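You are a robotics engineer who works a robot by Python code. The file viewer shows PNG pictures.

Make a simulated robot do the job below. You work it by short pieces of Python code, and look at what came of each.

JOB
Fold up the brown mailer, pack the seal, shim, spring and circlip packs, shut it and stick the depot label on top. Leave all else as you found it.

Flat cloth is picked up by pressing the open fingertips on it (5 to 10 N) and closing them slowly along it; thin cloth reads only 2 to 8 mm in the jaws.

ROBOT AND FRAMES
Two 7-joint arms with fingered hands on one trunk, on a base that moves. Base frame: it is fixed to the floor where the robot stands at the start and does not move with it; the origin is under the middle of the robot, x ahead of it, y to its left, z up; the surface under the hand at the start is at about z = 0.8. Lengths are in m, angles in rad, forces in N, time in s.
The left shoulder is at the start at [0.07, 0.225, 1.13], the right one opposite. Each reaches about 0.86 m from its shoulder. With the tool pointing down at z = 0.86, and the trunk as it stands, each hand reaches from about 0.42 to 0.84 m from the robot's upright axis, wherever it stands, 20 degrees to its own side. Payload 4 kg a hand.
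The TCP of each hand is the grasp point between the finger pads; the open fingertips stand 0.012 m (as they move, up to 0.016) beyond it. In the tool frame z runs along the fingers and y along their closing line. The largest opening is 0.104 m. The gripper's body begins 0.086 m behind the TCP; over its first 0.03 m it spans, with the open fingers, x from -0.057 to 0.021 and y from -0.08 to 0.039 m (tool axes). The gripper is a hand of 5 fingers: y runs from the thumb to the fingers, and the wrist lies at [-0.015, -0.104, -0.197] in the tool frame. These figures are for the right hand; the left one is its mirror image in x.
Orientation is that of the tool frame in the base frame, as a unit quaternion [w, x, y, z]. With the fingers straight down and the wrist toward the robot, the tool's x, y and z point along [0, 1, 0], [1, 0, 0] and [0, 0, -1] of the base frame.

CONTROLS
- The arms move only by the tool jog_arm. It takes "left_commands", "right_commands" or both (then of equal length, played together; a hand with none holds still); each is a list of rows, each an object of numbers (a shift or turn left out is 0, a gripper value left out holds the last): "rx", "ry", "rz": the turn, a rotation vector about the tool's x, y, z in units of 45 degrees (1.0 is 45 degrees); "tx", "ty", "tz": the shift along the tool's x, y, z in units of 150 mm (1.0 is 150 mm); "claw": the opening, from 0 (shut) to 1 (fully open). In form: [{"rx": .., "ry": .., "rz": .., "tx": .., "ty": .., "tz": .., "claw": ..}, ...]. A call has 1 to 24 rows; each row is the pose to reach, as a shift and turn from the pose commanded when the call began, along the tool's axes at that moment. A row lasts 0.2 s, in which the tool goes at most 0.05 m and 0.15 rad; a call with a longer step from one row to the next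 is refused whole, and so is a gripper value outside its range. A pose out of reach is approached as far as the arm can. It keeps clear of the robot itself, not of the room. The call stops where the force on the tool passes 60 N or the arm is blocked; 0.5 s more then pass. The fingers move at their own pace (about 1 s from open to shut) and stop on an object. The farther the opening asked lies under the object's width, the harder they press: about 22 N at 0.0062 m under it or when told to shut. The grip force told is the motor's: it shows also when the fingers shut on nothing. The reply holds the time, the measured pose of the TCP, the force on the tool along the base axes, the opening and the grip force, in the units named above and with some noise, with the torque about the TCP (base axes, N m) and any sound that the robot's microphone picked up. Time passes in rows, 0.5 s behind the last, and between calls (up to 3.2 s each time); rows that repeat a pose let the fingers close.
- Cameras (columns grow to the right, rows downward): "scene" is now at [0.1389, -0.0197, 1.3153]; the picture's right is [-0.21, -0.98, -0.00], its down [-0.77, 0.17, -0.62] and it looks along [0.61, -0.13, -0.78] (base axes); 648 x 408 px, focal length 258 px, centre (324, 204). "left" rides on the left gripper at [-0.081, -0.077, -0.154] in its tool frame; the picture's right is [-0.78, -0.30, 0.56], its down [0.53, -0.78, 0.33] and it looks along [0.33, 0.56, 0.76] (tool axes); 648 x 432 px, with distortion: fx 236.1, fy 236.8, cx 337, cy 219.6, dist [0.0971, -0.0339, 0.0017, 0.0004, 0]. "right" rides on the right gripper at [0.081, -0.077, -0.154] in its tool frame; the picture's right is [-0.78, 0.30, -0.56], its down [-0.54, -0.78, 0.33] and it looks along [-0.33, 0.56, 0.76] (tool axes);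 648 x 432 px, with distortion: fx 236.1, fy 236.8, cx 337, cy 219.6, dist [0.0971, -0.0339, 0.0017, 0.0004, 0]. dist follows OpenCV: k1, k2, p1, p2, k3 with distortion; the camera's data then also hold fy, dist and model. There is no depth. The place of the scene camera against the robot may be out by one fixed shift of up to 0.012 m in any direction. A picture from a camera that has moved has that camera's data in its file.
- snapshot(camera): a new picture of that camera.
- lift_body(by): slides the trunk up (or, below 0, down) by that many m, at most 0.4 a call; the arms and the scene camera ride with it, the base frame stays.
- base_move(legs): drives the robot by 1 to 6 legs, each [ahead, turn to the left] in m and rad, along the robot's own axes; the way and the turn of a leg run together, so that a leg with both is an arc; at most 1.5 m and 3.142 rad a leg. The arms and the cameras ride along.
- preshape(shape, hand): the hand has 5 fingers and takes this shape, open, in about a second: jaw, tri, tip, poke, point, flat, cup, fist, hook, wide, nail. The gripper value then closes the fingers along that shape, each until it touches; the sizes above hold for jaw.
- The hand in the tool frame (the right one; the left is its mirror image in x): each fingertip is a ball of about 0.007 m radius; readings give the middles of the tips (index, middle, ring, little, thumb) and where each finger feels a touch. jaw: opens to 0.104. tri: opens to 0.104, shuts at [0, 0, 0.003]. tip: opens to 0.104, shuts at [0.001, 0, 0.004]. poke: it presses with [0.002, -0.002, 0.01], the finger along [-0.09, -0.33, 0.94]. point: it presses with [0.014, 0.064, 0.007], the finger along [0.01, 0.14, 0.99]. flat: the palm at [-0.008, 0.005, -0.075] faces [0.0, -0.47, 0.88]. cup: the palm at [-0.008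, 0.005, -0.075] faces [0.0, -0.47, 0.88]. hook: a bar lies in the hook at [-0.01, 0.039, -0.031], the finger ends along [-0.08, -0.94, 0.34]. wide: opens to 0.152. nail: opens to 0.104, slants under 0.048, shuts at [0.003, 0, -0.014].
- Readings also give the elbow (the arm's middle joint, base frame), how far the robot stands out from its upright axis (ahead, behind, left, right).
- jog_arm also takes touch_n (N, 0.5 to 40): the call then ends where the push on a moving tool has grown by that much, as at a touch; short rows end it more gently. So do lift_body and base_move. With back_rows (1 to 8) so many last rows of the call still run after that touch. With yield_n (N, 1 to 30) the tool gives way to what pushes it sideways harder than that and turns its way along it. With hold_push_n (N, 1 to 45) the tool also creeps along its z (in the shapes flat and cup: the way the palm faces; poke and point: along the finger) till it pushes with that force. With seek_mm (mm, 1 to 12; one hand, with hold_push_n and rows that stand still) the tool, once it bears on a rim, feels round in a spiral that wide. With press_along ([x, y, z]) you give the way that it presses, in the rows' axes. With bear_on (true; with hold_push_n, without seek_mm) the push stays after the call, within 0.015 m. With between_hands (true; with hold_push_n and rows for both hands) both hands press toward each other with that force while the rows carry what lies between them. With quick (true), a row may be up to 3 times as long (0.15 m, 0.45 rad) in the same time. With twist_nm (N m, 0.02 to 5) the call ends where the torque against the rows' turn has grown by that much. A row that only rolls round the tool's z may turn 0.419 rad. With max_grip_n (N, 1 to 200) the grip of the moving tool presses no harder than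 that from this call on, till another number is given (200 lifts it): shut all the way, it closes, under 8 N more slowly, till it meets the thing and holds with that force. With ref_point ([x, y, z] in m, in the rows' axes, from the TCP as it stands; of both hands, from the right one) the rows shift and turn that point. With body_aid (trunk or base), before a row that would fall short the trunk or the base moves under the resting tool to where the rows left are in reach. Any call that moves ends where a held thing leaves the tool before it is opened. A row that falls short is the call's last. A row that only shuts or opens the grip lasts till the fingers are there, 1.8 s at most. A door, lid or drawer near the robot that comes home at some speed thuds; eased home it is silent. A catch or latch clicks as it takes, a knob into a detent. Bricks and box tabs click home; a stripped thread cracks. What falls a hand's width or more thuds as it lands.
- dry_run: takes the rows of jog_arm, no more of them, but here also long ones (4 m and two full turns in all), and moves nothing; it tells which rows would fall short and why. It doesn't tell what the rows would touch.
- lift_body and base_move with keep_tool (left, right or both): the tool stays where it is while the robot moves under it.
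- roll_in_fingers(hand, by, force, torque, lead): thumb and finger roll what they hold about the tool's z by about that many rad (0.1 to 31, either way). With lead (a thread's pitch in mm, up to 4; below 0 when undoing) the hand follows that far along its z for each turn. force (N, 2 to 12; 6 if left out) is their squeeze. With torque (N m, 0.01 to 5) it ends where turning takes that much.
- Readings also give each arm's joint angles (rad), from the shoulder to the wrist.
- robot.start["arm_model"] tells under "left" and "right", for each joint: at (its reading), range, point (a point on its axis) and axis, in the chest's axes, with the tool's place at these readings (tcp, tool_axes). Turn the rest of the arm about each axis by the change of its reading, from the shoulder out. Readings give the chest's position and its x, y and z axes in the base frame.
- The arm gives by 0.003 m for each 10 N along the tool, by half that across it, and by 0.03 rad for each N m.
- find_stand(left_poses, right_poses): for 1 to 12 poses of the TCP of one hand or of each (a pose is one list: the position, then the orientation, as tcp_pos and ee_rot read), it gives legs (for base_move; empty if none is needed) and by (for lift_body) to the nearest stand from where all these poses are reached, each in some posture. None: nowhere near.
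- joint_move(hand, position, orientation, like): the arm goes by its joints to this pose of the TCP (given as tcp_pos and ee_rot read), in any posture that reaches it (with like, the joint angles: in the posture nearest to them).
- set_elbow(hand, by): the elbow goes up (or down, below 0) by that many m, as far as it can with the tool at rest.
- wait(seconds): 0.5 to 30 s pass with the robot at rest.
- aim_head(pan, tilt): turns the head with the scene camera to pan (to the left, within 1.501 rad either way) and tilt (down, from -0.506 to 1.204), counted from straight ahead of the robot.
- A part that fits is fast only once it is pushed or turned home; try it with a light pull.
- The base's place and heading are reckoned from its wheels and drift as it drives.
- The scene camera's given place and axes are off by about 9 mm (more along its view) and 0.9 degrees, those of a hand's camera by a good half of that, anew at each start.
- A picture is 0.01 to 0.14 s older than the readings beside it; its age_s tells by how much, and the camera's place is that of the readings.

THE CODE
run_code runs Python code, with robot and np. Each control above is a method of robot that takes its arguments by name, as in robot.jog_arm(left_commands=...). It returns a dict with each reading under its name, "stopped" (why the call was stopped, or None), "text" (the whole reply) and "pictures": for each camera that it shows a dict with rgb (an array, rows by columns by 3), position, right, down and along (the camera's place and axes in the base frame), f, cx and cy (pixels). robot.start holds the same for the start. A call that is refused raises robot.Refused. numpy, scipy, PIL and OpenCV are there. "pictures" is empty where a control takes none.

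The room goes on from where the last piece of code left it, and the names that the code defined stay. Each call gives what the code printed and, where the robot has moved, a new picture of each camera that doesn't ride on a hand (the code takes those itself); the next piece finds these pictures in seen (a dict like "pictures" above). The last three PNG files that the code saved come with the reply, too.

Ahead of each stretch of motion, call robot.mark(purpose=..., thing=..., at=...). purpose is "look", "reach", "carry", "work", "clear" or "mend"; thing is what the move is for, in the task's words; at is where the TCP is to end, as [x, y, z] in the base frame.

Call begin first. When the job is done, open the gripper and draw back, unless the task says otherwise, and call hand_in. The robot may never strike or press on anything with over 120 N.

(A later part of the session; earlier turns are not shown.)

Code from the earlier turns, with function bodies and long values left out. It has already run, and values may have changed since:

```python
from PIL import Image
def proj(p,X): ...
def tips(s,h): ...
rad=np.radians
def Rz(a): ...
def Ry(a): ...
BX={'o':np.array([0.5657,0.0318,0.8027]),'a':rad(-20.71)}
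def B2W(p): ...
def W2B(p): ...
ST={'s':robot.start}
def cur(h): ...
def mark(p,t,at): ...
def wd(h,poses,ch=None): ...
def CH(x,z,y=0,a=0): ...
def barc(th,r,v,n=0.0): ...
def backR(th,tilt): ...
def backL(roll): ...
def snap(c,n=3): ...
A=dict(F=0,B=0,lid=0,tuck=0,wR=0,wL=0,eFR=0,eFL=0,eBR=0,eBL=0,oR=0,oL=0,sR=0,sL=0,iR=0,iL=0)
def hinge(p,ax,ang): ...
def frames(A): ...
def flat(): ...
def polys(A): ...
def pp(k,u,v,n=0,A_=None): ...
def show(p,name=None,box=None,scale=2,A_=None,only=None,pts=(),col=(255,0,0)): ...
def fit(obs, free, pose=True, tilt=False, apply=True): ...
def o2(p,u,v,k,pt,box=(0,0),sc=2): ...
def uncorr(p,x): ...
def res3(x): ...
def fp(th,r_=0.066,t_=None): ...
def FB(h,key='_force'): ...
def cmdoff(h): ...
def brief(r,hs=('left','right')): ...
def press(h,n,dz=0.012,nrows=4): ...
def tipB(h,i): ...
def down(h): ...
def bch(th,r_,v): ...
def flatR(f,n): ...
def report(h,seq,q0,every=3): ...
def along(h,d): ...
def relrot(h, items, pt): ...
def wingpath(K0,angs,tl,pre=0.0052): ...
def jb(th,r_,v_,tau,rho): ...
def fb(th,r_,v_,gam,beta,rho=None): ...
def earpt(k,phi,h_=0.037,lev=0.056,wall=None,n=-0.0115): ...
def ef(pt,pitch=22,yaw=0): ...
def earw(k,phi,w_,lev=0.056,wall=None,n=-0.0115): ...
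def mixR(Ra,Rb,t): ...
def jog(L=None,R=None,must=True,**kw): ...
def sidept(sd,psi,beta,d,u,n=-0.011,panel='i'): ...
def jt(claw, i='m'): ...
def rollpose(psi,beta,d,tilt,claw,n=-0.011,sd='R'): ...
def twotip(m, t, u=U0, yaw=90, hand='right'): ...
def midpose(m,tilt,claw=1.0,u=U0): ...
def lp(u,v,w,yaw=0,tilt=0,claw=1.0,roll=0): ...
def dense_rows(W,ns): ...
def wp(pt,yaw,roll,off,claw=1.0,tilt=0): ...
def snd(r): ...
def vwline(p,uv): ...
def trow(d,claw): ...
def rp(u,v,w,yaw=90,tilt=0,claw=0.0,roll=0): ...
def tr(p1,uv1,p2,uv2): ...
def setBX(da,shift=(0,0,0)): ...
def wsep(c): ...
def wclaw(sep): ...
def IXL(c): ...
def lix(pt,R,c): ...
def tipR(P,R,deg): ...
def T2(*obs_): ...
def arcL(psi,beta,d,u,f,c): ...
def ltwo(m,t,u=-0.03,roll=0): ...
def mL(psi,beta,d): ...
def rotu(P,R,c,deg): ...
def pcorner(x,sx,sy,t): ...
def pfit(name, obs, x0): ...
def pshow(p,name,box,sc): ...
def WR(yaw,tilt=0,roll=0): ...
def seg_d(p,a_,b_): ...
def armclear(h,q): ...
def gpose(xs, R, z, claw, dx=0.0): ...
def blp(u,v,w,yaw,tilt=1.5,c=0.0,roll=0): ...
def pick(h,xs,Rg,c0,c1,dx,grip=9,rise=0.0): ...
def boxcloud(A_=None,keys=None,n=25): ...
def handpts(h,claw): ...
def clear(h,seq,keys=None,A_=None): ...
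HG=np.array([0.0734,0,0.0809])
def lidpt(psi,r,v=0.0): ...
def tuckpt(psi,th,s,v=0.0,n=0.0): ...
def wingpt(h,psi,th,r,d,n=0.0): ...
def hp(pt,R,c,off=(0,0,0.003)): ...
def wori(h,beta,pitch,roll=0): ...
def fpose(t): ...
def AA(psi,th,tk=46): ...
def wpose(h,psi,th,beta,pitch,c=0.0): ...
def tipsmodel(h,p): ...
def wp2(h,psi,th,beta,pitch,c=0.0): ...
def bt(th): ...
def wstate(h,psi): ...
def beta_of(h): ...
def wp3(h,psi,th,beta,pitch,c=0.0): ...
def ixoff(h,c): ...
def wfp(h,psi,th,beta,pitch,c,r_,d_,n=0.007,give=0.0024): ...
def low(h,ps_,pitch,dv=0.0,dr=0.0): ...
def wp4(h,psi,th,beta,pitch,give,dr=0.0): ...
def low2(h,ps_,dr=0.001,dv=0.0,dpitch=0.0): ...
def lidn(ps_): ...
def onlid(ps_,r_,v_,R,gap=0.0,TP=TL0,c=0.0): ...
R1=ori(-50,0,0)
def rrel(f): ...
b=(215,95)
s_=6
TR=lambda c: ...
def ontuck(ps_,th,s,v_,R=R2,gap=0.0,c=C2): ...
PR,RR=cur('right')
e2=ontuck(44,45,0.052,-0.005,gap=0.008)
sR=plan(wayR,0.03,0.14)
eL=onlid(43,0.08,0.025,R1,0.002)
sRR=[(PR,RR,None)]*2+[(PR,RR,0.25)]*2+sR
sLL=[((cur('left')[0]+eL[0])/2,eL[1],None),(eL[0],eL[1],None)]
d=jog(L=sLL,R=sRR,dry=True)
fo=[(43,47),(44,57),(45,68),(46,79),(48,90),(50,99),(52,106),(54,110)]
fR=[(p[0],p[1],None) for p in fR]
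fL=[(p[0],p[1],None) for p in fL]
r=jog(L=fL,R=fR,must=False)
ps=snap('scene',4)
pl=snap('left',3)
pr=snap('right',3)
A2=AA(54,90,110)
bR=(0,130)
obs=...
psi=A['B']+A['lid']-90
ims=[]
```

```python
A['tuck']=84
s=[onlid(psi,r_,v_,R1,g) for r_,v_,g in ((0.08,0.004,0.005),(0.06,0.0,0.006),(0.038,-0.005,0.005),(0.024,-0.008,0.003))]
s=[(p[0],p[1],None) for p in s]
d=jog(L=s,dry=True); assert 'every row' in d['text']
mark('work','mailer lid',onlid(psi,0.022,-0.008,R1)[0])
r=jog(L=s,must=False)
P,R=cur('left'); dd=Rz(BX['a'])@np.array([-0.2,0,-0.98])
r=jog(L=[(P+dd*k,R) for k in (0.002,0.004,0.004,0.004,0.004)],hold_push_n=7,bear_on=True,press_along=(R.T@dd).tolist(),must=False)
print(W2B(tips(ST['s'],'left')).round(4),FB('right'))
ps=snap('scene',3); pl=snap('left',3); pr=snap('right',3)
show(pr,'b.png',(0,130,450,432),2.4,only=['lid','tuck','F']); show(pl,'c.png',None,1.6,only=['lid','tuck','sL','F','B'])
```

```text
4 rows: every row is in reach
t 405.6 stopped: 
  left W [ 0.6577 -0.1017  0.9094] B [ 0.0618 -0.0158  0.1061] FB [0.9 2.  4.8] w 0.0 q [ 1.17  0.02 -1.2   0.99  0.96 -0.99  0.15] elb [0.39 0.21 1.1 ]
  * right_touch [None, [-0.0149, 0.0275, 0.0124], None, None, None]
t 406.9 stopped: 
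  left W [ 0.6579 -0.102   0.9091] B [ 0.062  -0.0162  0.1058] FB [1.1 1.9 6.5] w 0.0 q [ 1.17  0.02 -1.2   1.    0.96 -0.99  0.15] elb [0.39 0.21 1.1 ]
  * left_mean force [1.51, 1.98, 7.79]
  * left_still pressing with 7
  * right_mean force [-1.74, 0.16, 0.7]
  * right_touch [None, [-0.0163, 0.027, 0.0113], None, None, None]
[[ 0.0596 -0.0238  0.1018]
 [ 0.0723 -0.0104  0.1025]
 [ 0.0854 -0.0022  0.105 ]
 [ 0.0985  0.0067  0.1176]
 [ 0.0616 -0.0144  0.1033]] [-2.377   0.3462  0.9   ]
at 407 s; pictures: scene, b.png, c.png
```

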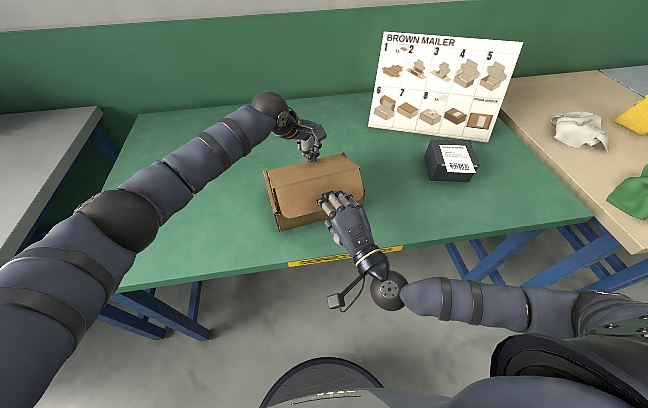

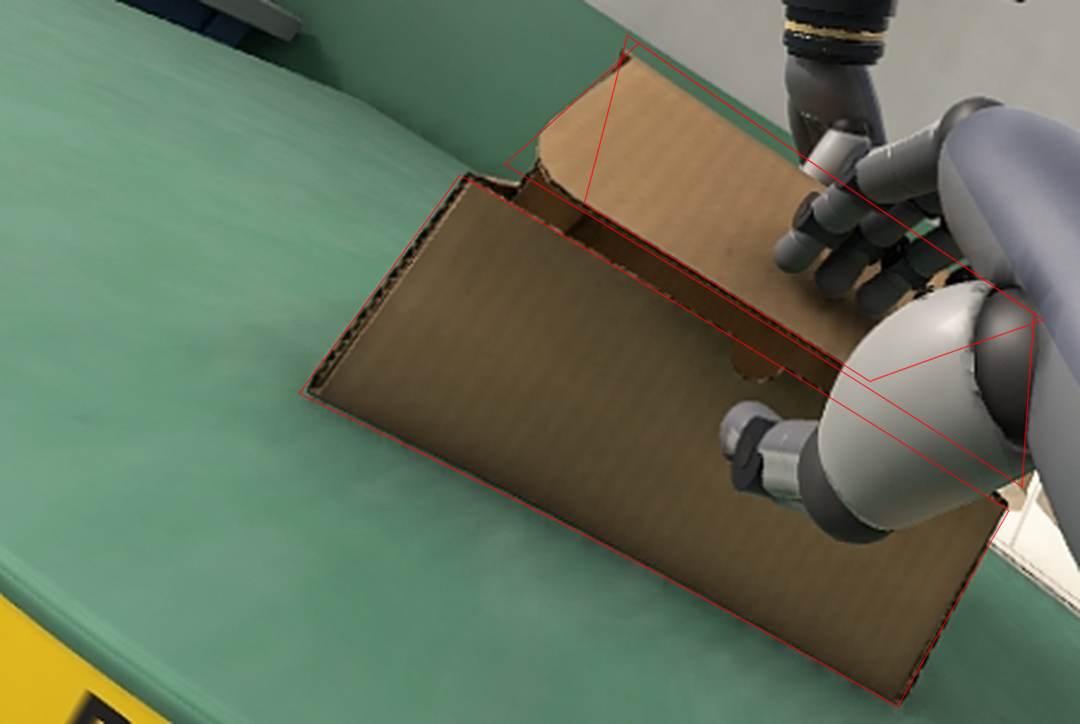

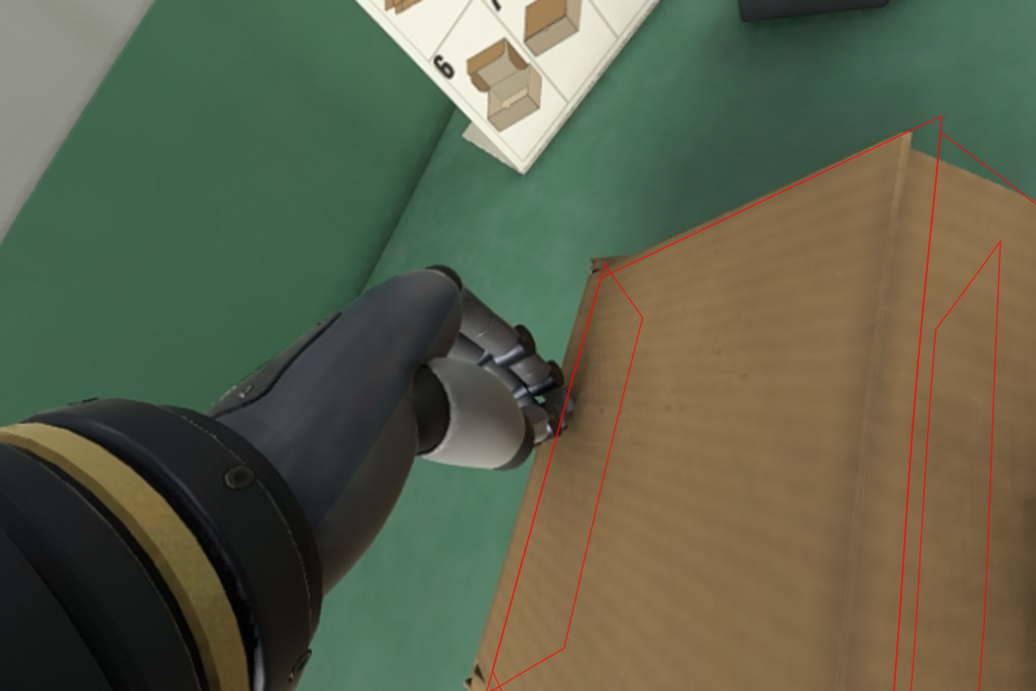

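```python
BX['o']=BX['o']+Rz(BX['a'])@np.array([0.003,0,0])
PR,RR=cur('right'); Rb=Rz(BX['a'])
s=[(PR+Rb@np.array([du,0,dw]),RR,None) for du,dw in ((0.004,0.003),(0.010,0.006),(0.016,0.007),(0.022,0.007),(0.0275,0.007))]
mark('work','mailer tuck flap',s[-1][0])
r=jog(R=s,must=False); snd(r); print(FB('left'),W2B(cur('left')[0]))
ps=snap('scene',4); pl=snap('left',3); pr=snap('right',3); A2=AA(56,90,110)
show(ps,'a.png',(215,95,395,250),6,A_=A2,only=['base','F','lid','tuck']); show(pr,'b.png',(0,130,450,432),2.4,A_=A2,only=['lid','tuck','F']); show(pl,'c.png',None,1.6,A_=A2,only=['lid','tuck','F'])
```

```text
t 408.4 stopped: 
  right W [ 0.5041 -0.0953  0.9062] B [-0.0933  0.0063  0.1029] FB [-5.3  0.7  0.5] w 0.042 q [ 0.26  0.76 -1.13  2.   -1.33 -0.84  1.9 ] elb [ 0.14 -0.44  0.98]
  * left_still pressing with 7
  * left_touch [[-0.0078, 0.0042, 0.0075], None, None, None, None]
  * right_touch [None, [-0.0166, 0.0249, 0.0105], [-0.031, 0.0276, 0.0084], None, None]
SOUND: []
[3.5568 1.3415 6.1   ] [ 0.0593 -0.0164  0.1061]
at 408 s; pictures: scene, a.png, b.png, c.png
```

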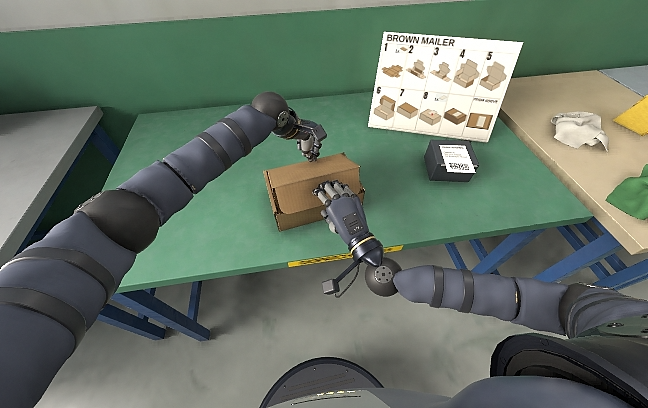

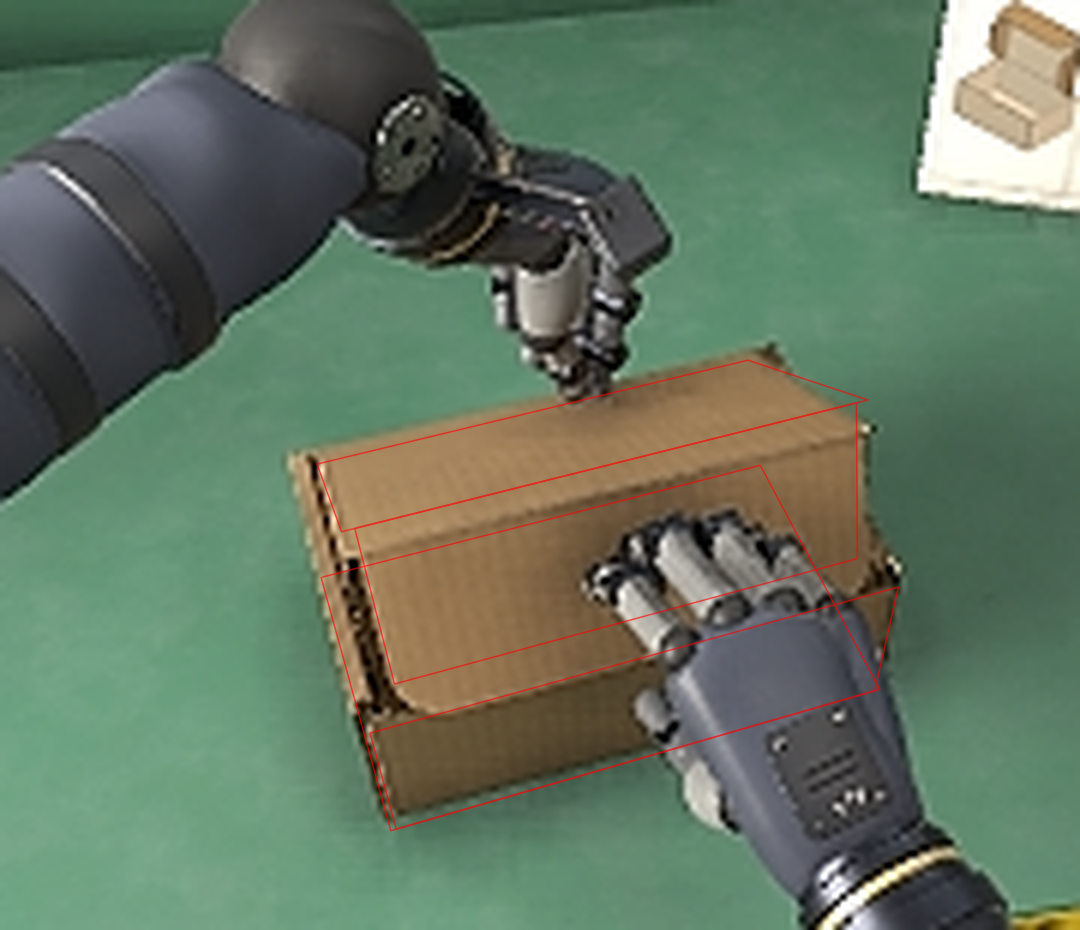

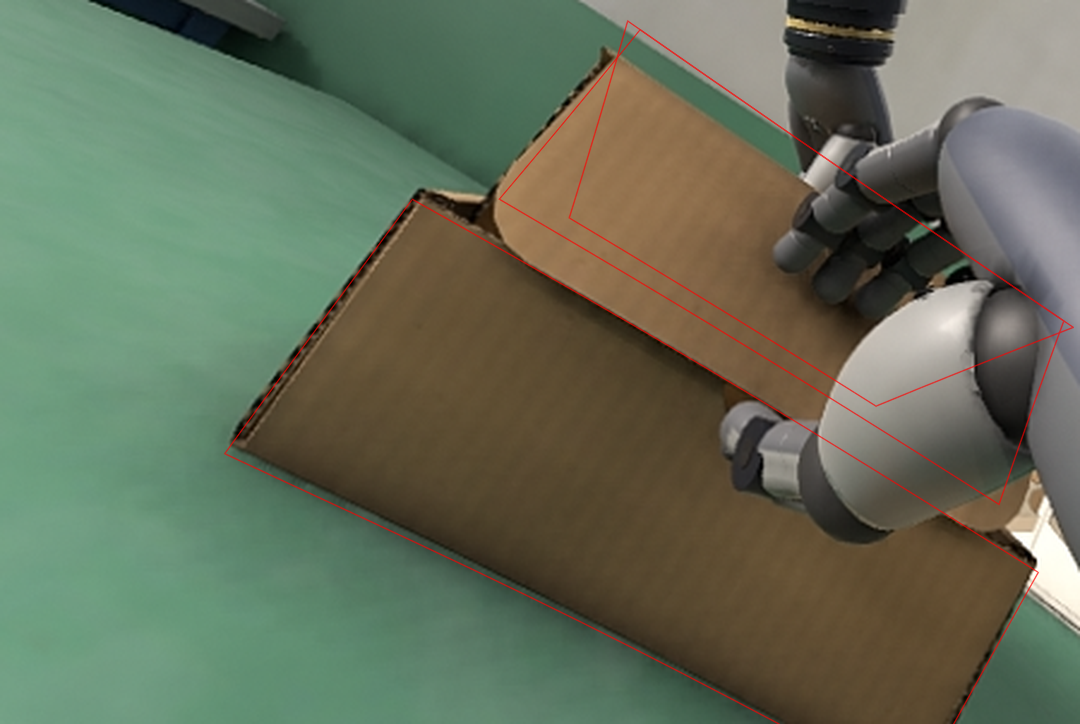

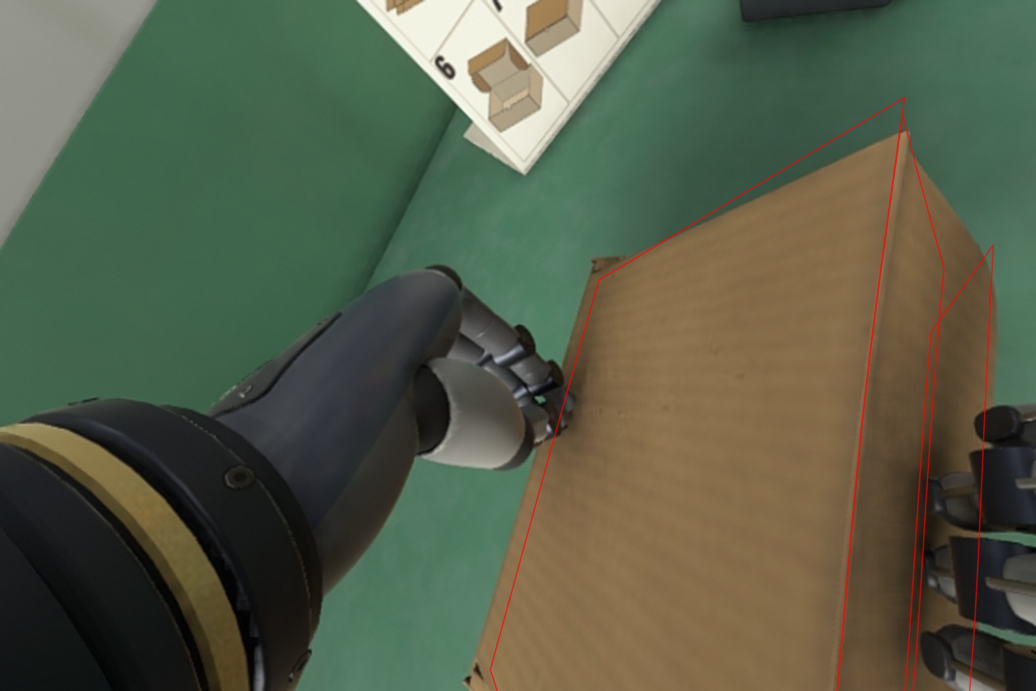

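```python
pr=snap('right',8); pl=snap('left',6); ps=snap('scene',8)
show(pr,'a.png',(165,190,325,310),7,only=[]); show(pr,'b.png',(370,310,450,390),10,only=[]); show(pl,'c.png',(540,60,648,432),2.6,only=[])
print(W2B(tips(ST['s'],'right')).round(4), W2B(pr['position']), W2B(pl['position']))
```

```text
[[-0.0774  0.0158  0.125 ]
 [-0.0753 -0.0014  0.1255]
 [-0.0738 -0.0189  0.1276]
 [-0.0805 -0.034   0.1357]
 [-0.1047  0.0041  0.0769]] [-0.2662  0.0465  0.1192] [-0.0478 -0.002   0.2661]
at 408 s; pictures: a.png, b.png, c.png
```

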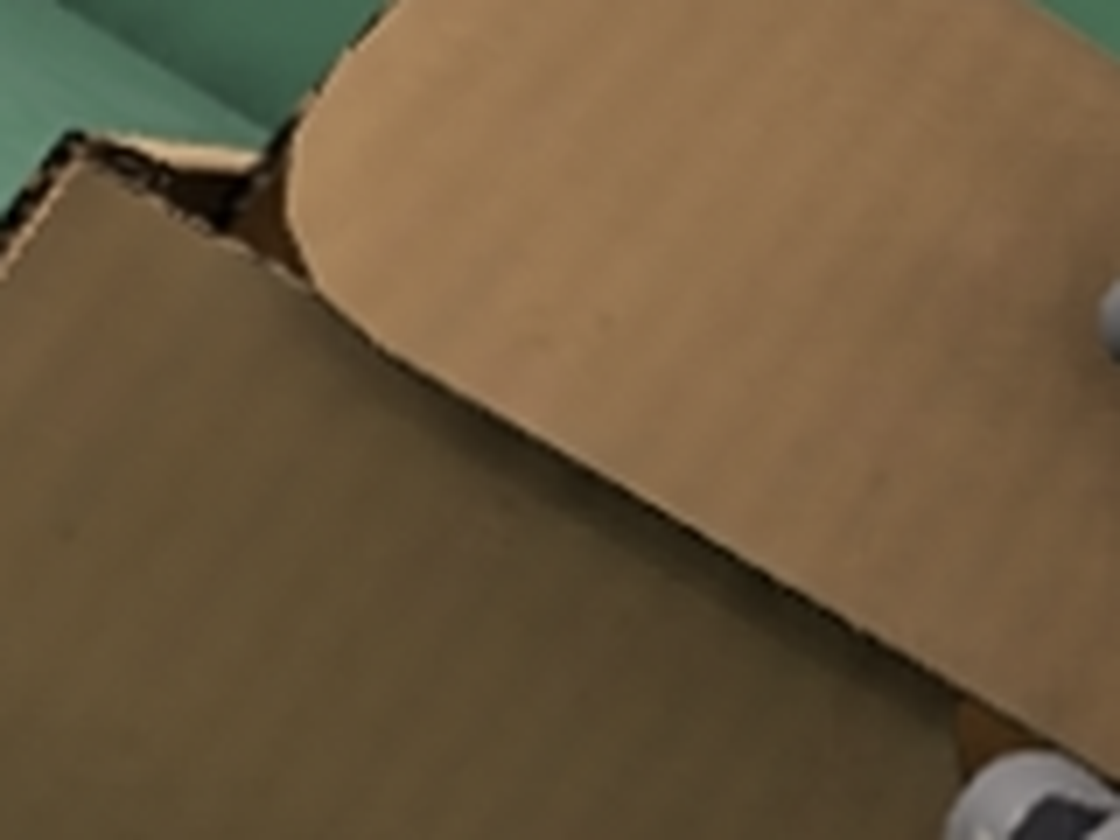

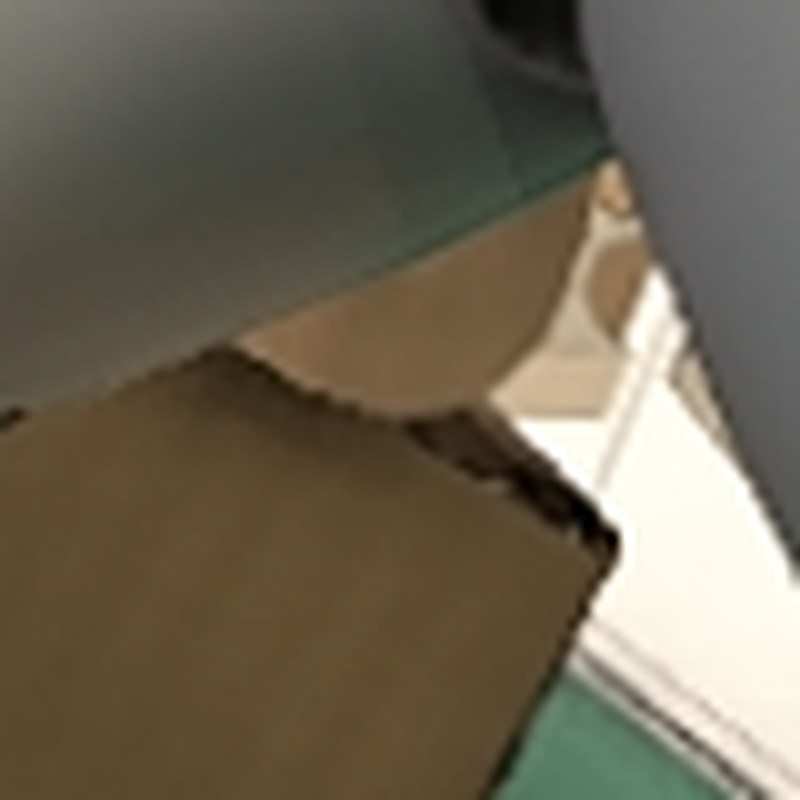

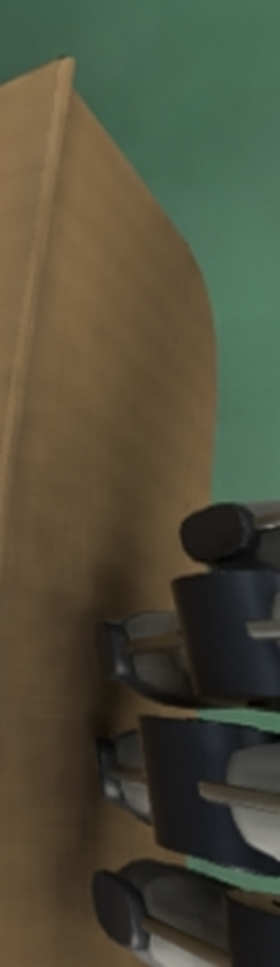

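```python
PR,RR=cur('right'); PRc=PR+cmdoff('right'); Rb=Rz(BX['a']); T0=tips(ST['s'],'right'); c_=T0[1]; print(cmdoff('right')@Rb)
def rollp(deg,du,dw):
    Q=Rb@Ry(-rad(deg))@Rb.T; sh=Rb@np.array([du,0,dw]); return (c_+Q@(PRc-c_)+sh,Q@RR,None),W2B(c_+Q@(T0[4]-c_)+sh)
s=[rollp(d_,du,dw) for d_,du,dw in ((4.5,-0.002,-0.0005),(9.5,-0.003,-0.001),(14.5,-0.0035,-0.001))]
print([x[1].round(4) for x in s])
s=[x[0] for x in s]
d=jog(R=s,dry=True); assert 'every row' in d['text']
mark('mend','mailer tuck flap',s[-1][0])
r=jog(R=s,must=False); print(W2B(tips(ST['s'],'right')).round(4))
pr=snap('right',4); show(pr,'b.png',(100,150,450,432),3,only=['F'])
```

```text
[ 0.004  -0.0005 -0.0017]
[array([-0.1028,  0.0041,  0.0743]), array([-0.0992,  0.0041,  0.0717]), array([-0.0951,  0.0041,  0.0701])]
3 rows: every row is in reach
t 409.5 stopped: 
  right W [ 0.5071 -0.0956  0.9027] B [-0.0904  0.0057  0.0994] FB [-5.4  0.5  0.7] w 0.0437 q [ 0.27  0.69 -1.18  1.78 -1.77 -1.    2.22] elb [ 0.15 -0.42  0.97]
  * left_still pressing with 7
  * left_touch [[-0.0086, 0.004, 0.0081], None, None, None, None]
  * right_touch [None, [-0.0158, 0.0311, 0.0113], None, None, None]
[[-0.0804  0.0151  0.1248]
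 [-0.0767 -0.0015  0.1297]
 [-0.0783 -0.0191  0.129 ]
 [-0.0862 -0.0347  0.1343]
 [-0.0949  0.0036  0.0714]]
at 409 s; pictures: scene, b.png
```

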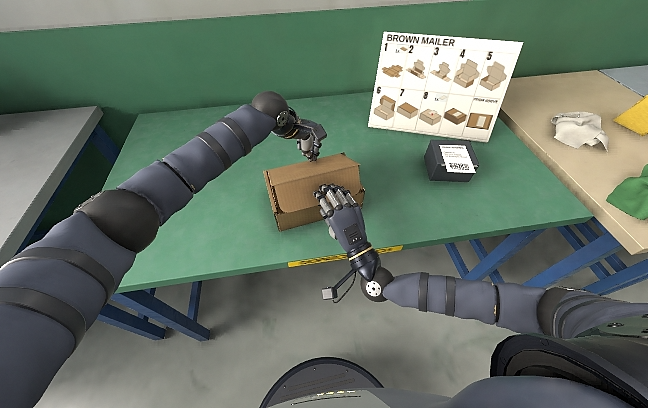

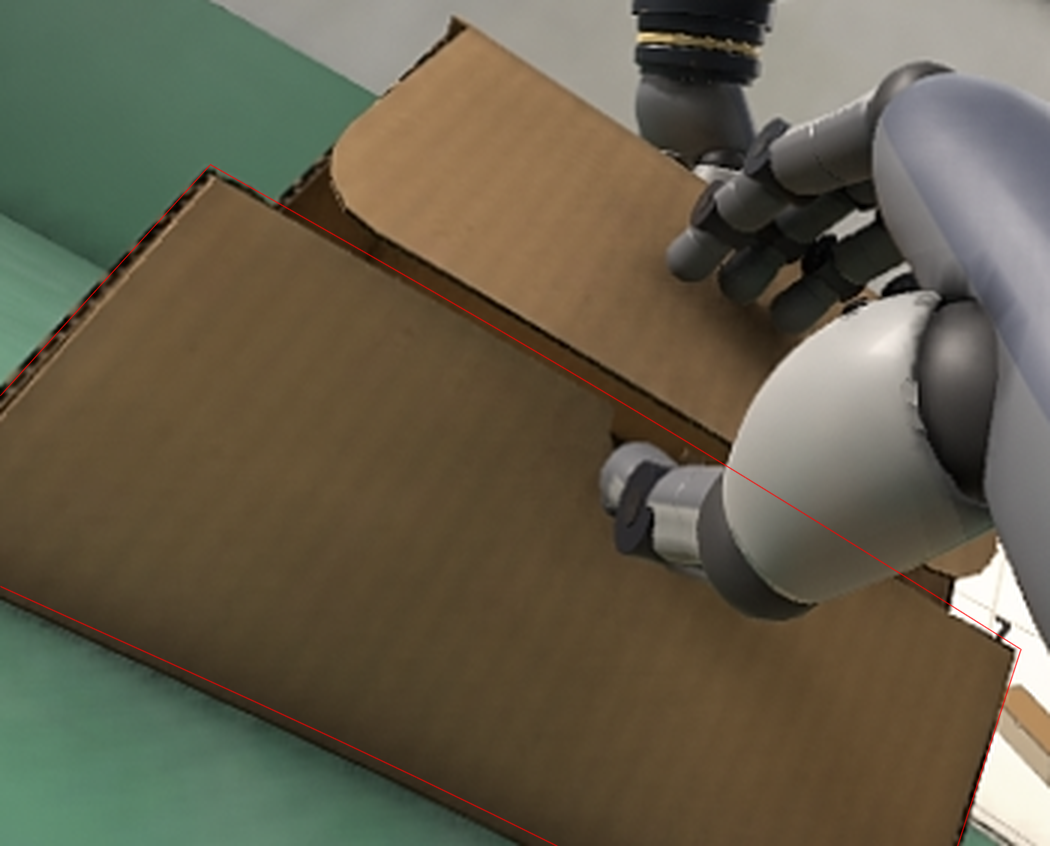

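```python
pl=snap('left',4); ps=snap('scene',6)
bR=(100,150)
obs=[o2(pr,213,172,'F',(-0.159,0.1155),bR,3),o2(pr,1016,652,'F',(-0.159,-0.1155),bR,3),o2(pr,456,17,'lid',(0.309,0.106,-0.003),bR,3)]
ims=[]
for ps_,tk in ((62,88),(61,92),(60,96)):
    A2=AA(ps_,90,tk); ims.append(np.hstack([show(pr,None,(150,145,400,325),2,A_=A2,only=['tuck']),show(pl,None,(468,60,648,240),2,A_=A2,only=['lid','tuck']),show(ps,None,(300,150,372,222),5,A_=A2,only=['tuck'])]))
Image.fromarray(np.vstack(ims)).save('b.png')
```

```text
at 409 s; pictures: b.png
```

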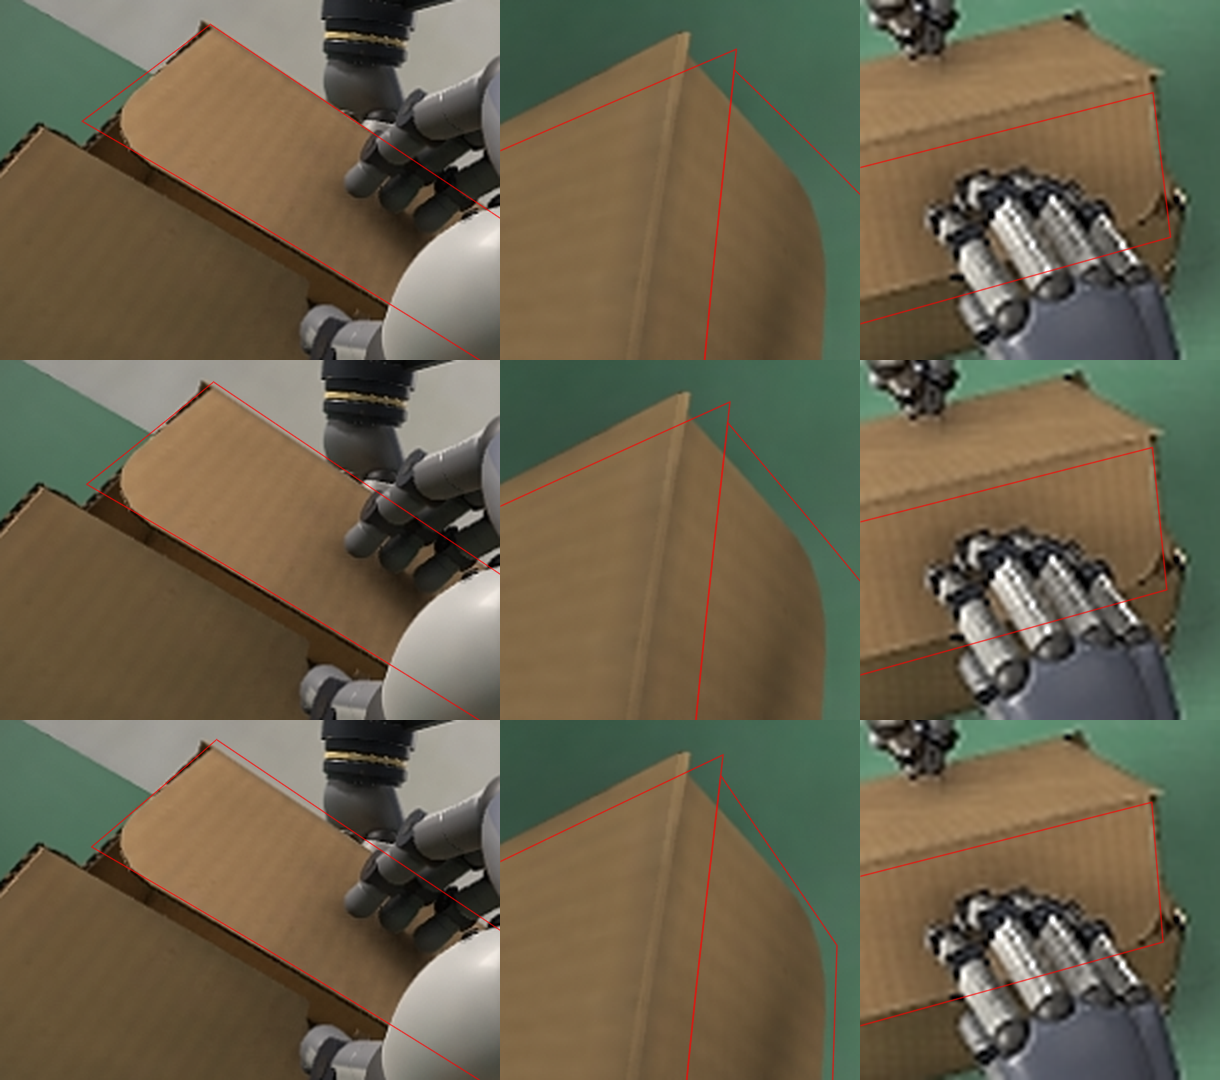

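```python
pr=snap('right',8); show(pr,'b.png',(60,140,460,432),2.8,only=[])
print(W2B(pr['position']))
```

```text
[-0.2617  0.0457  0.0683]
at 409 s; pictures: b.png
```

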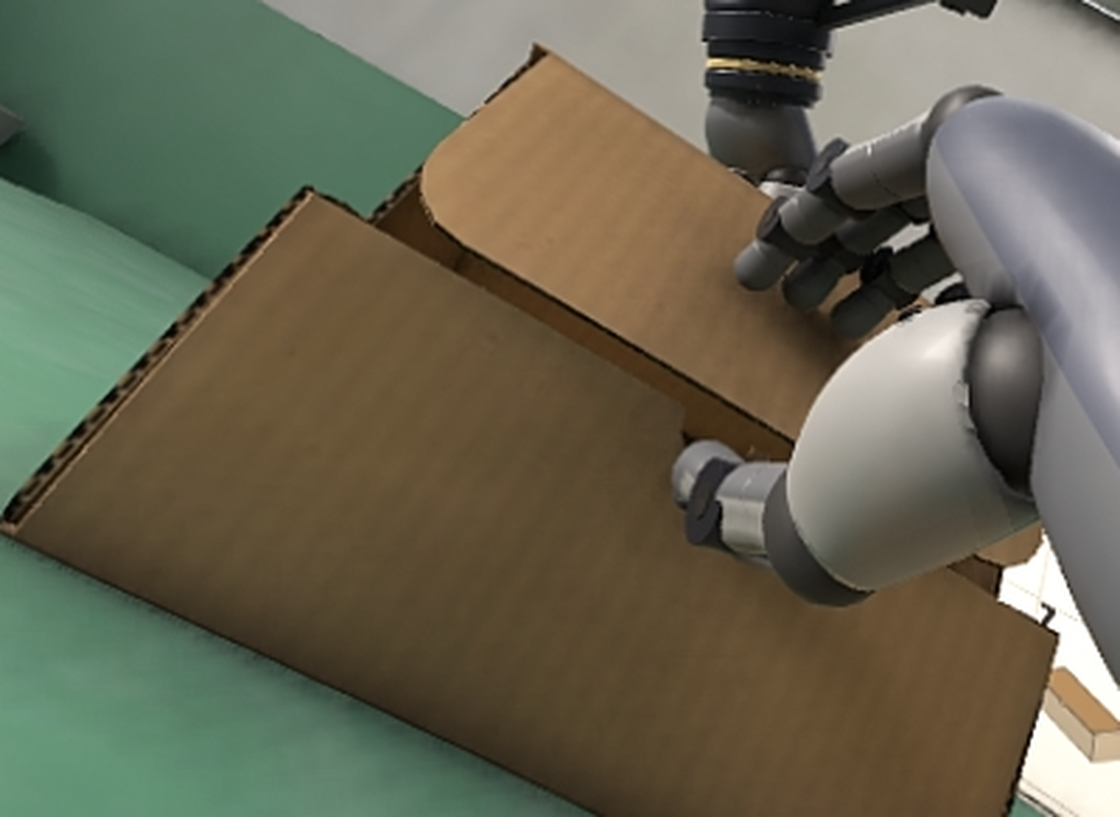

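```python
for uu,ww in ((-0.0825,0.079),(-0.088,0.084),(-0.091,0.085),(-0.094,0.086)):
    X=B2W(np.array([[uu,v_,ww] for v_ in (-0.07,-0.05,-0.03,0.06,0.0)])); print(uu,ww,proj(pl,X[:3]).round(1).tolist(),'R',((proj(pr,X[3:])+0.5-[60,140])*2.8).round(0).tolist())
show(pl,'c.png',(540,60,648,432),2.6,only=[])
bR=(60,140)
obs=[o2(pr,314,194,'F',(-0.159,0.1155,-0.0015),bR,2.8),o2(pr,1057,635,'F',(-0.159,-0.1155,-0.0015),bR,2.8),o2(pr,18,532,'F',(-0.078,0.1155,-0.0015),bR,2.8),o2(pr,549,54,'tuck',(0.309,0.101,-0.002),bR,2.8)]
A['lid']=61.5+90-A['B']; A['tuck']=91
x=fit(obs,['lid'],apply=False)
```

```text
-0.0825 0.079 [[615.3, 230.9], [613.5, 267.4], [611.8, 306.5]] R [[521.0, 312.0], [723.0, 431.0]]
-0.088 0.084 [[634.3, 229.3], [633.1, 267.8], [631.8, 309.3]] R [[533.0, 292.0], [738.0, 414.0]]
-0.091 0.085 [[644.1, 229.4], [643.2, 268.8], [642.1, 311.2]] R [[535.0, 287.0], [743.0, 411.0]]
-0.094 0.086 [[654.2, 229.5], [653.5, 269.8], [652.6, 313.0]] R [[537.0, 282.0], [748.0, 408.0]]
shift [ 0.0046 -0.0006 -0.    ] yaw,pitch,roll [ 1.3 -0.  -0. ] {'lid': np.float64(59.9)} res [ 2.5 -1.7  0.4 -1.2 -0.5 -0.6  0.4  0.5]
at 409 s; pictures: c.png
```

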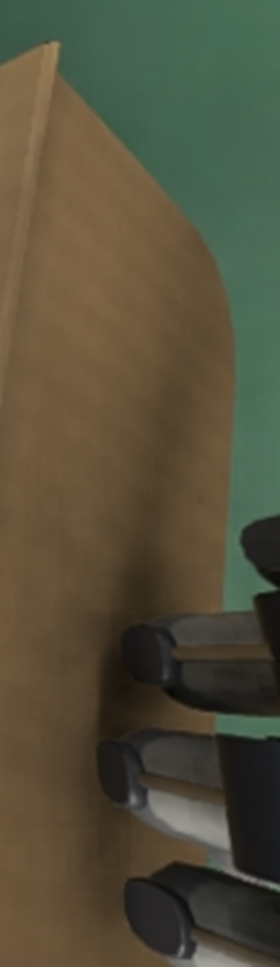

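```python
BX['o']=BX['o']+Rz(BX['a'])@np.array([0.004,0,0]); BX['a']+=rad(0.7)
PR,RR=cur('right'); PRc=PR+cmdoff('right'); Rb=Rz(BX['a'])
s=[(PRc+Rb@np.array([du,0,dw]),RR,None) for du,dw in ((0.003,0.0008),(0.006,0.0014),(0.008,0.0015))]
mark('work','mailer tuck flap',s[-1][0])
r=jog(R=s,must=False); print(W2B(tips(ST['s'],'right')).round(4),FB('left'))
pr=snap('right',4); show(pr,'b.png',(60,140,460,432),2.8,only=[]); pl=snap('left',4); ps=snap('scene',6)
show(pl,'c.png',(400,30,648,432),2.4,only=[]); show(ps,'a.png',(250,130,380,245),8,only=[])
```

```text
t 410.3 stopped: 
  right W [ 0.5151 -0.0938  0.9032] B [-0.0861  0.0077  0.0999] FB [-7.1 -0.7  1.1] w 0.0431 q [ 0.28  0.68 -1.18  1.77 -1.76 -0.98  2.22] elb [ 0.15 -0.42  0.97]
  * left_still pressing with 7
  * left_touch [[-0.0084, 0.0041, 0.0078], None, None, None, None]
  * right_touch [None, [-0.0152, 0.026, 0.0113], None, None, [-0.0063, -0.0323, 0.0108]]
[[-0.0761  0.017   0.1253]
 [-0.0743 -0.0001  0.126 ]
 [-0.0743 -0.0172  0.1295]
 [-0.0824 -0.0327  0.1348]
 [-0.0904  0.006   0.0696]] [4.6656 1.1715 9.    ]
at 410 s; pictures: scene, b.png, c.png, a.png
```

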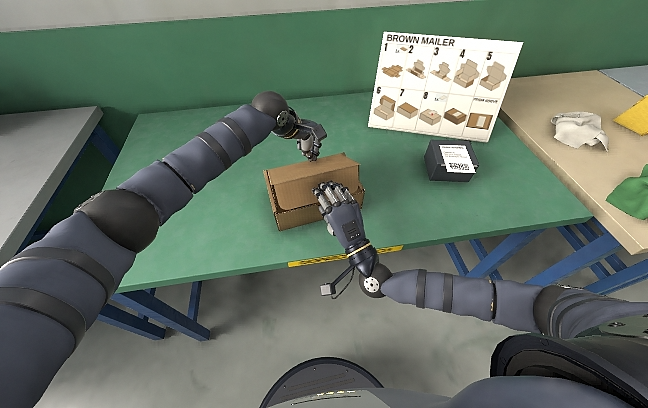

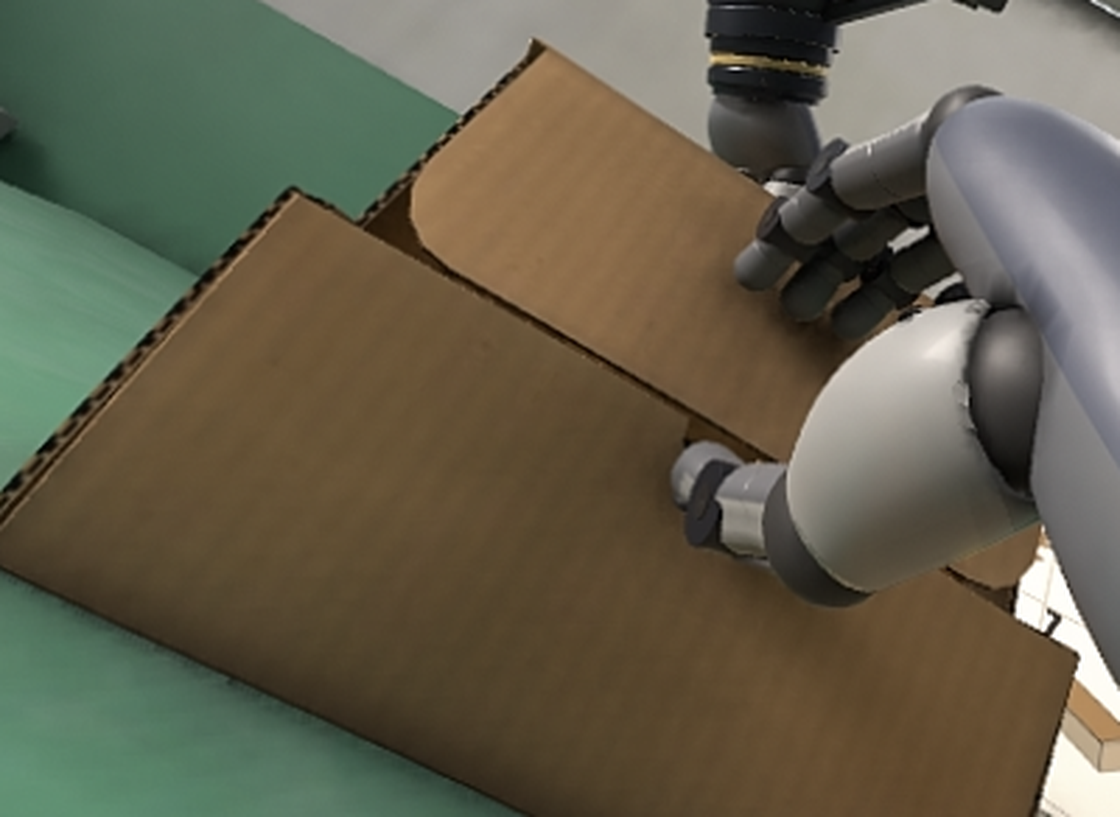

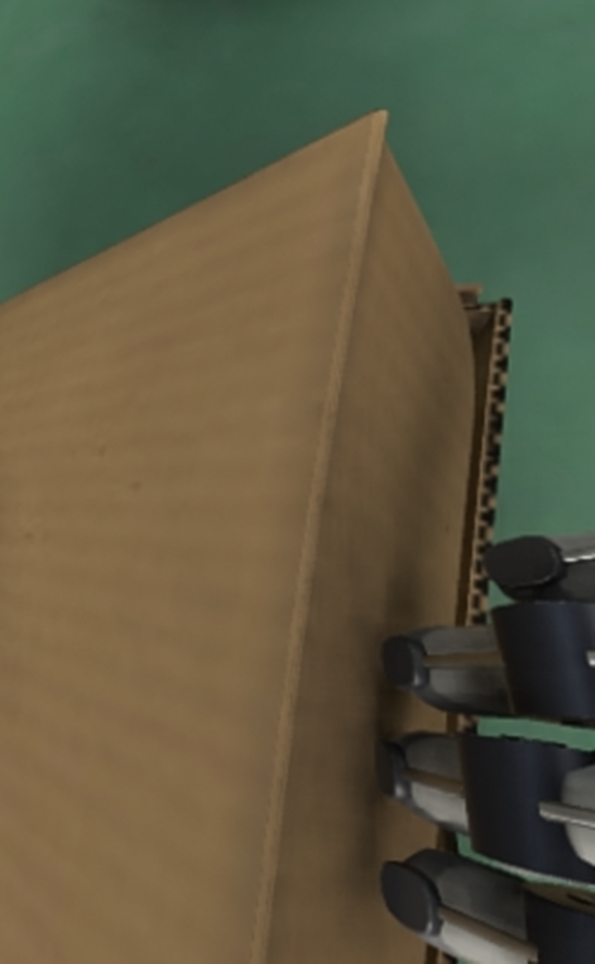

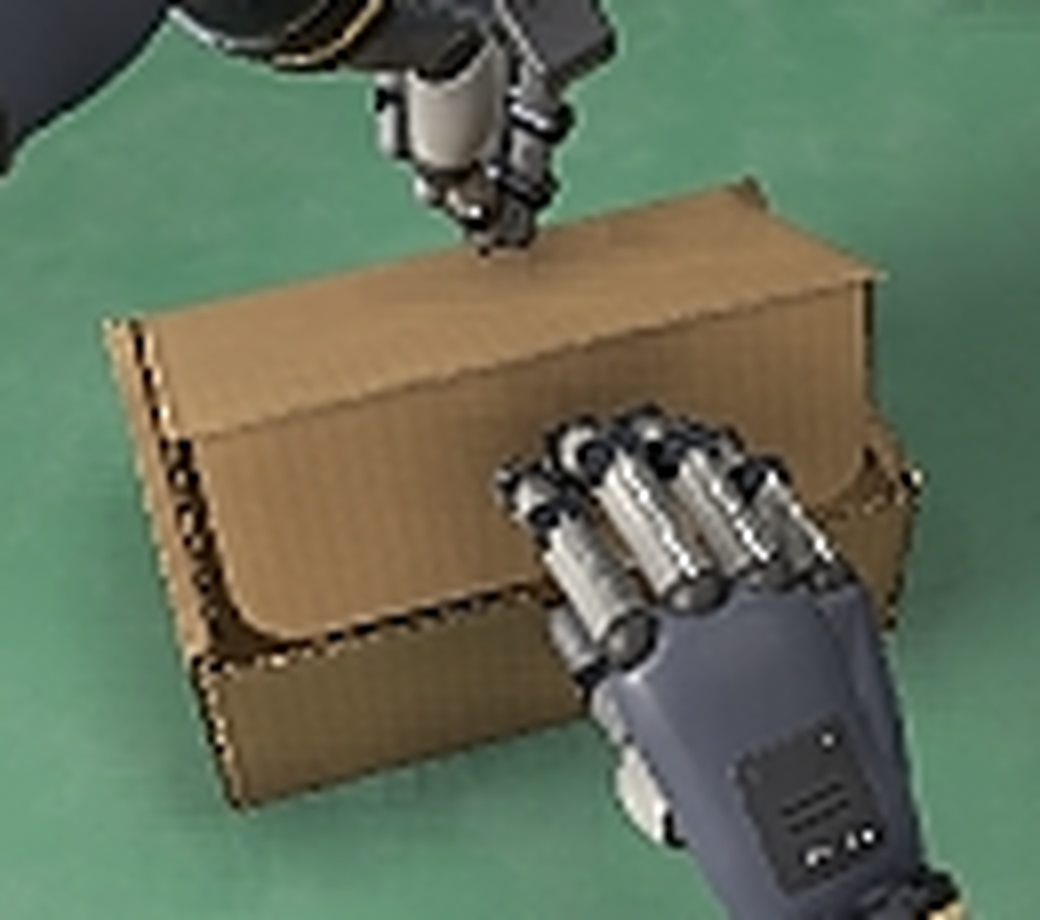

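```python
PR,RR=cur('right'); PRc=PR+cmdoff('right'); Rb=Rz(BX['a']); T0=tips(ST['s'],'right'); c_=T0[1]; cb=W2B(c_)
def lowR(dps,dtilt):
    nb=HG+Ry(-rad(dps))@(cb-HG); Q=Rb@Ry(-rad(dtilt))@Rb.T; return (B2W(nb)+Q@(PRc-c_),Q@RR,None)
s=[lowR(a_,t_) for a_,t_ in ((2,-1.5),(4.5,-3.5),(7,-5.5),(9,-7))]
print([W2B(p[0]).round(4).tolist() for p in s])
mark('work','mailer lid',s[-1][0])
r=jog(R=s,must=False); snd(r); print(W2B(tips(ST['s'],'right')).round(4),FB('left'))
pr=snap('right',4); show(pr,'b.png',(60,140,460,432),2.8,only=[]); pl=snap('left',4); ps=snap('scene',6)
show(pl,'c.png',(400,30,648,432),2.4,only=[]); show(ps,'a.png',(250,130,380,245),8,only=[])
```

```text
[[-0.0844, 0.0066, 0.0946], [-0.0869, 0.0066, 0.0884], [-0.0891, 0.0066, 0.0821], [-0.0906, 0.0066, 0.0771]]
t 411.6 stopped: 
  right W [ 0.5123 -0.0952  0.8824] B [-0.0891  0.0067  0.0791] FB [-3.7  0.2  1.7] w 0.0431 q [ 0.26  0.7  -1.16  1.81 -1.64 -0.92  2.15] elb [ 0.15 -0.42  0.96]
  * left_still pressing with 7
  * right_touch [None, [-0.016, 0.0278, 0.0124], None, None, None]
SOUND: []
[[-0.0762  0.016   0.1032]
 [-0.0725 -0.0011  0.1046]
 [-0.074  -0.0183  0.1072]
 [-0.0814 -0.0338  0.1133]
 [-0.0968  0.0049  0.0495]] [2.3119 0.8398 4.3   ]
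at 412 s; pictures: scene, b.png, c.png, a.png
```

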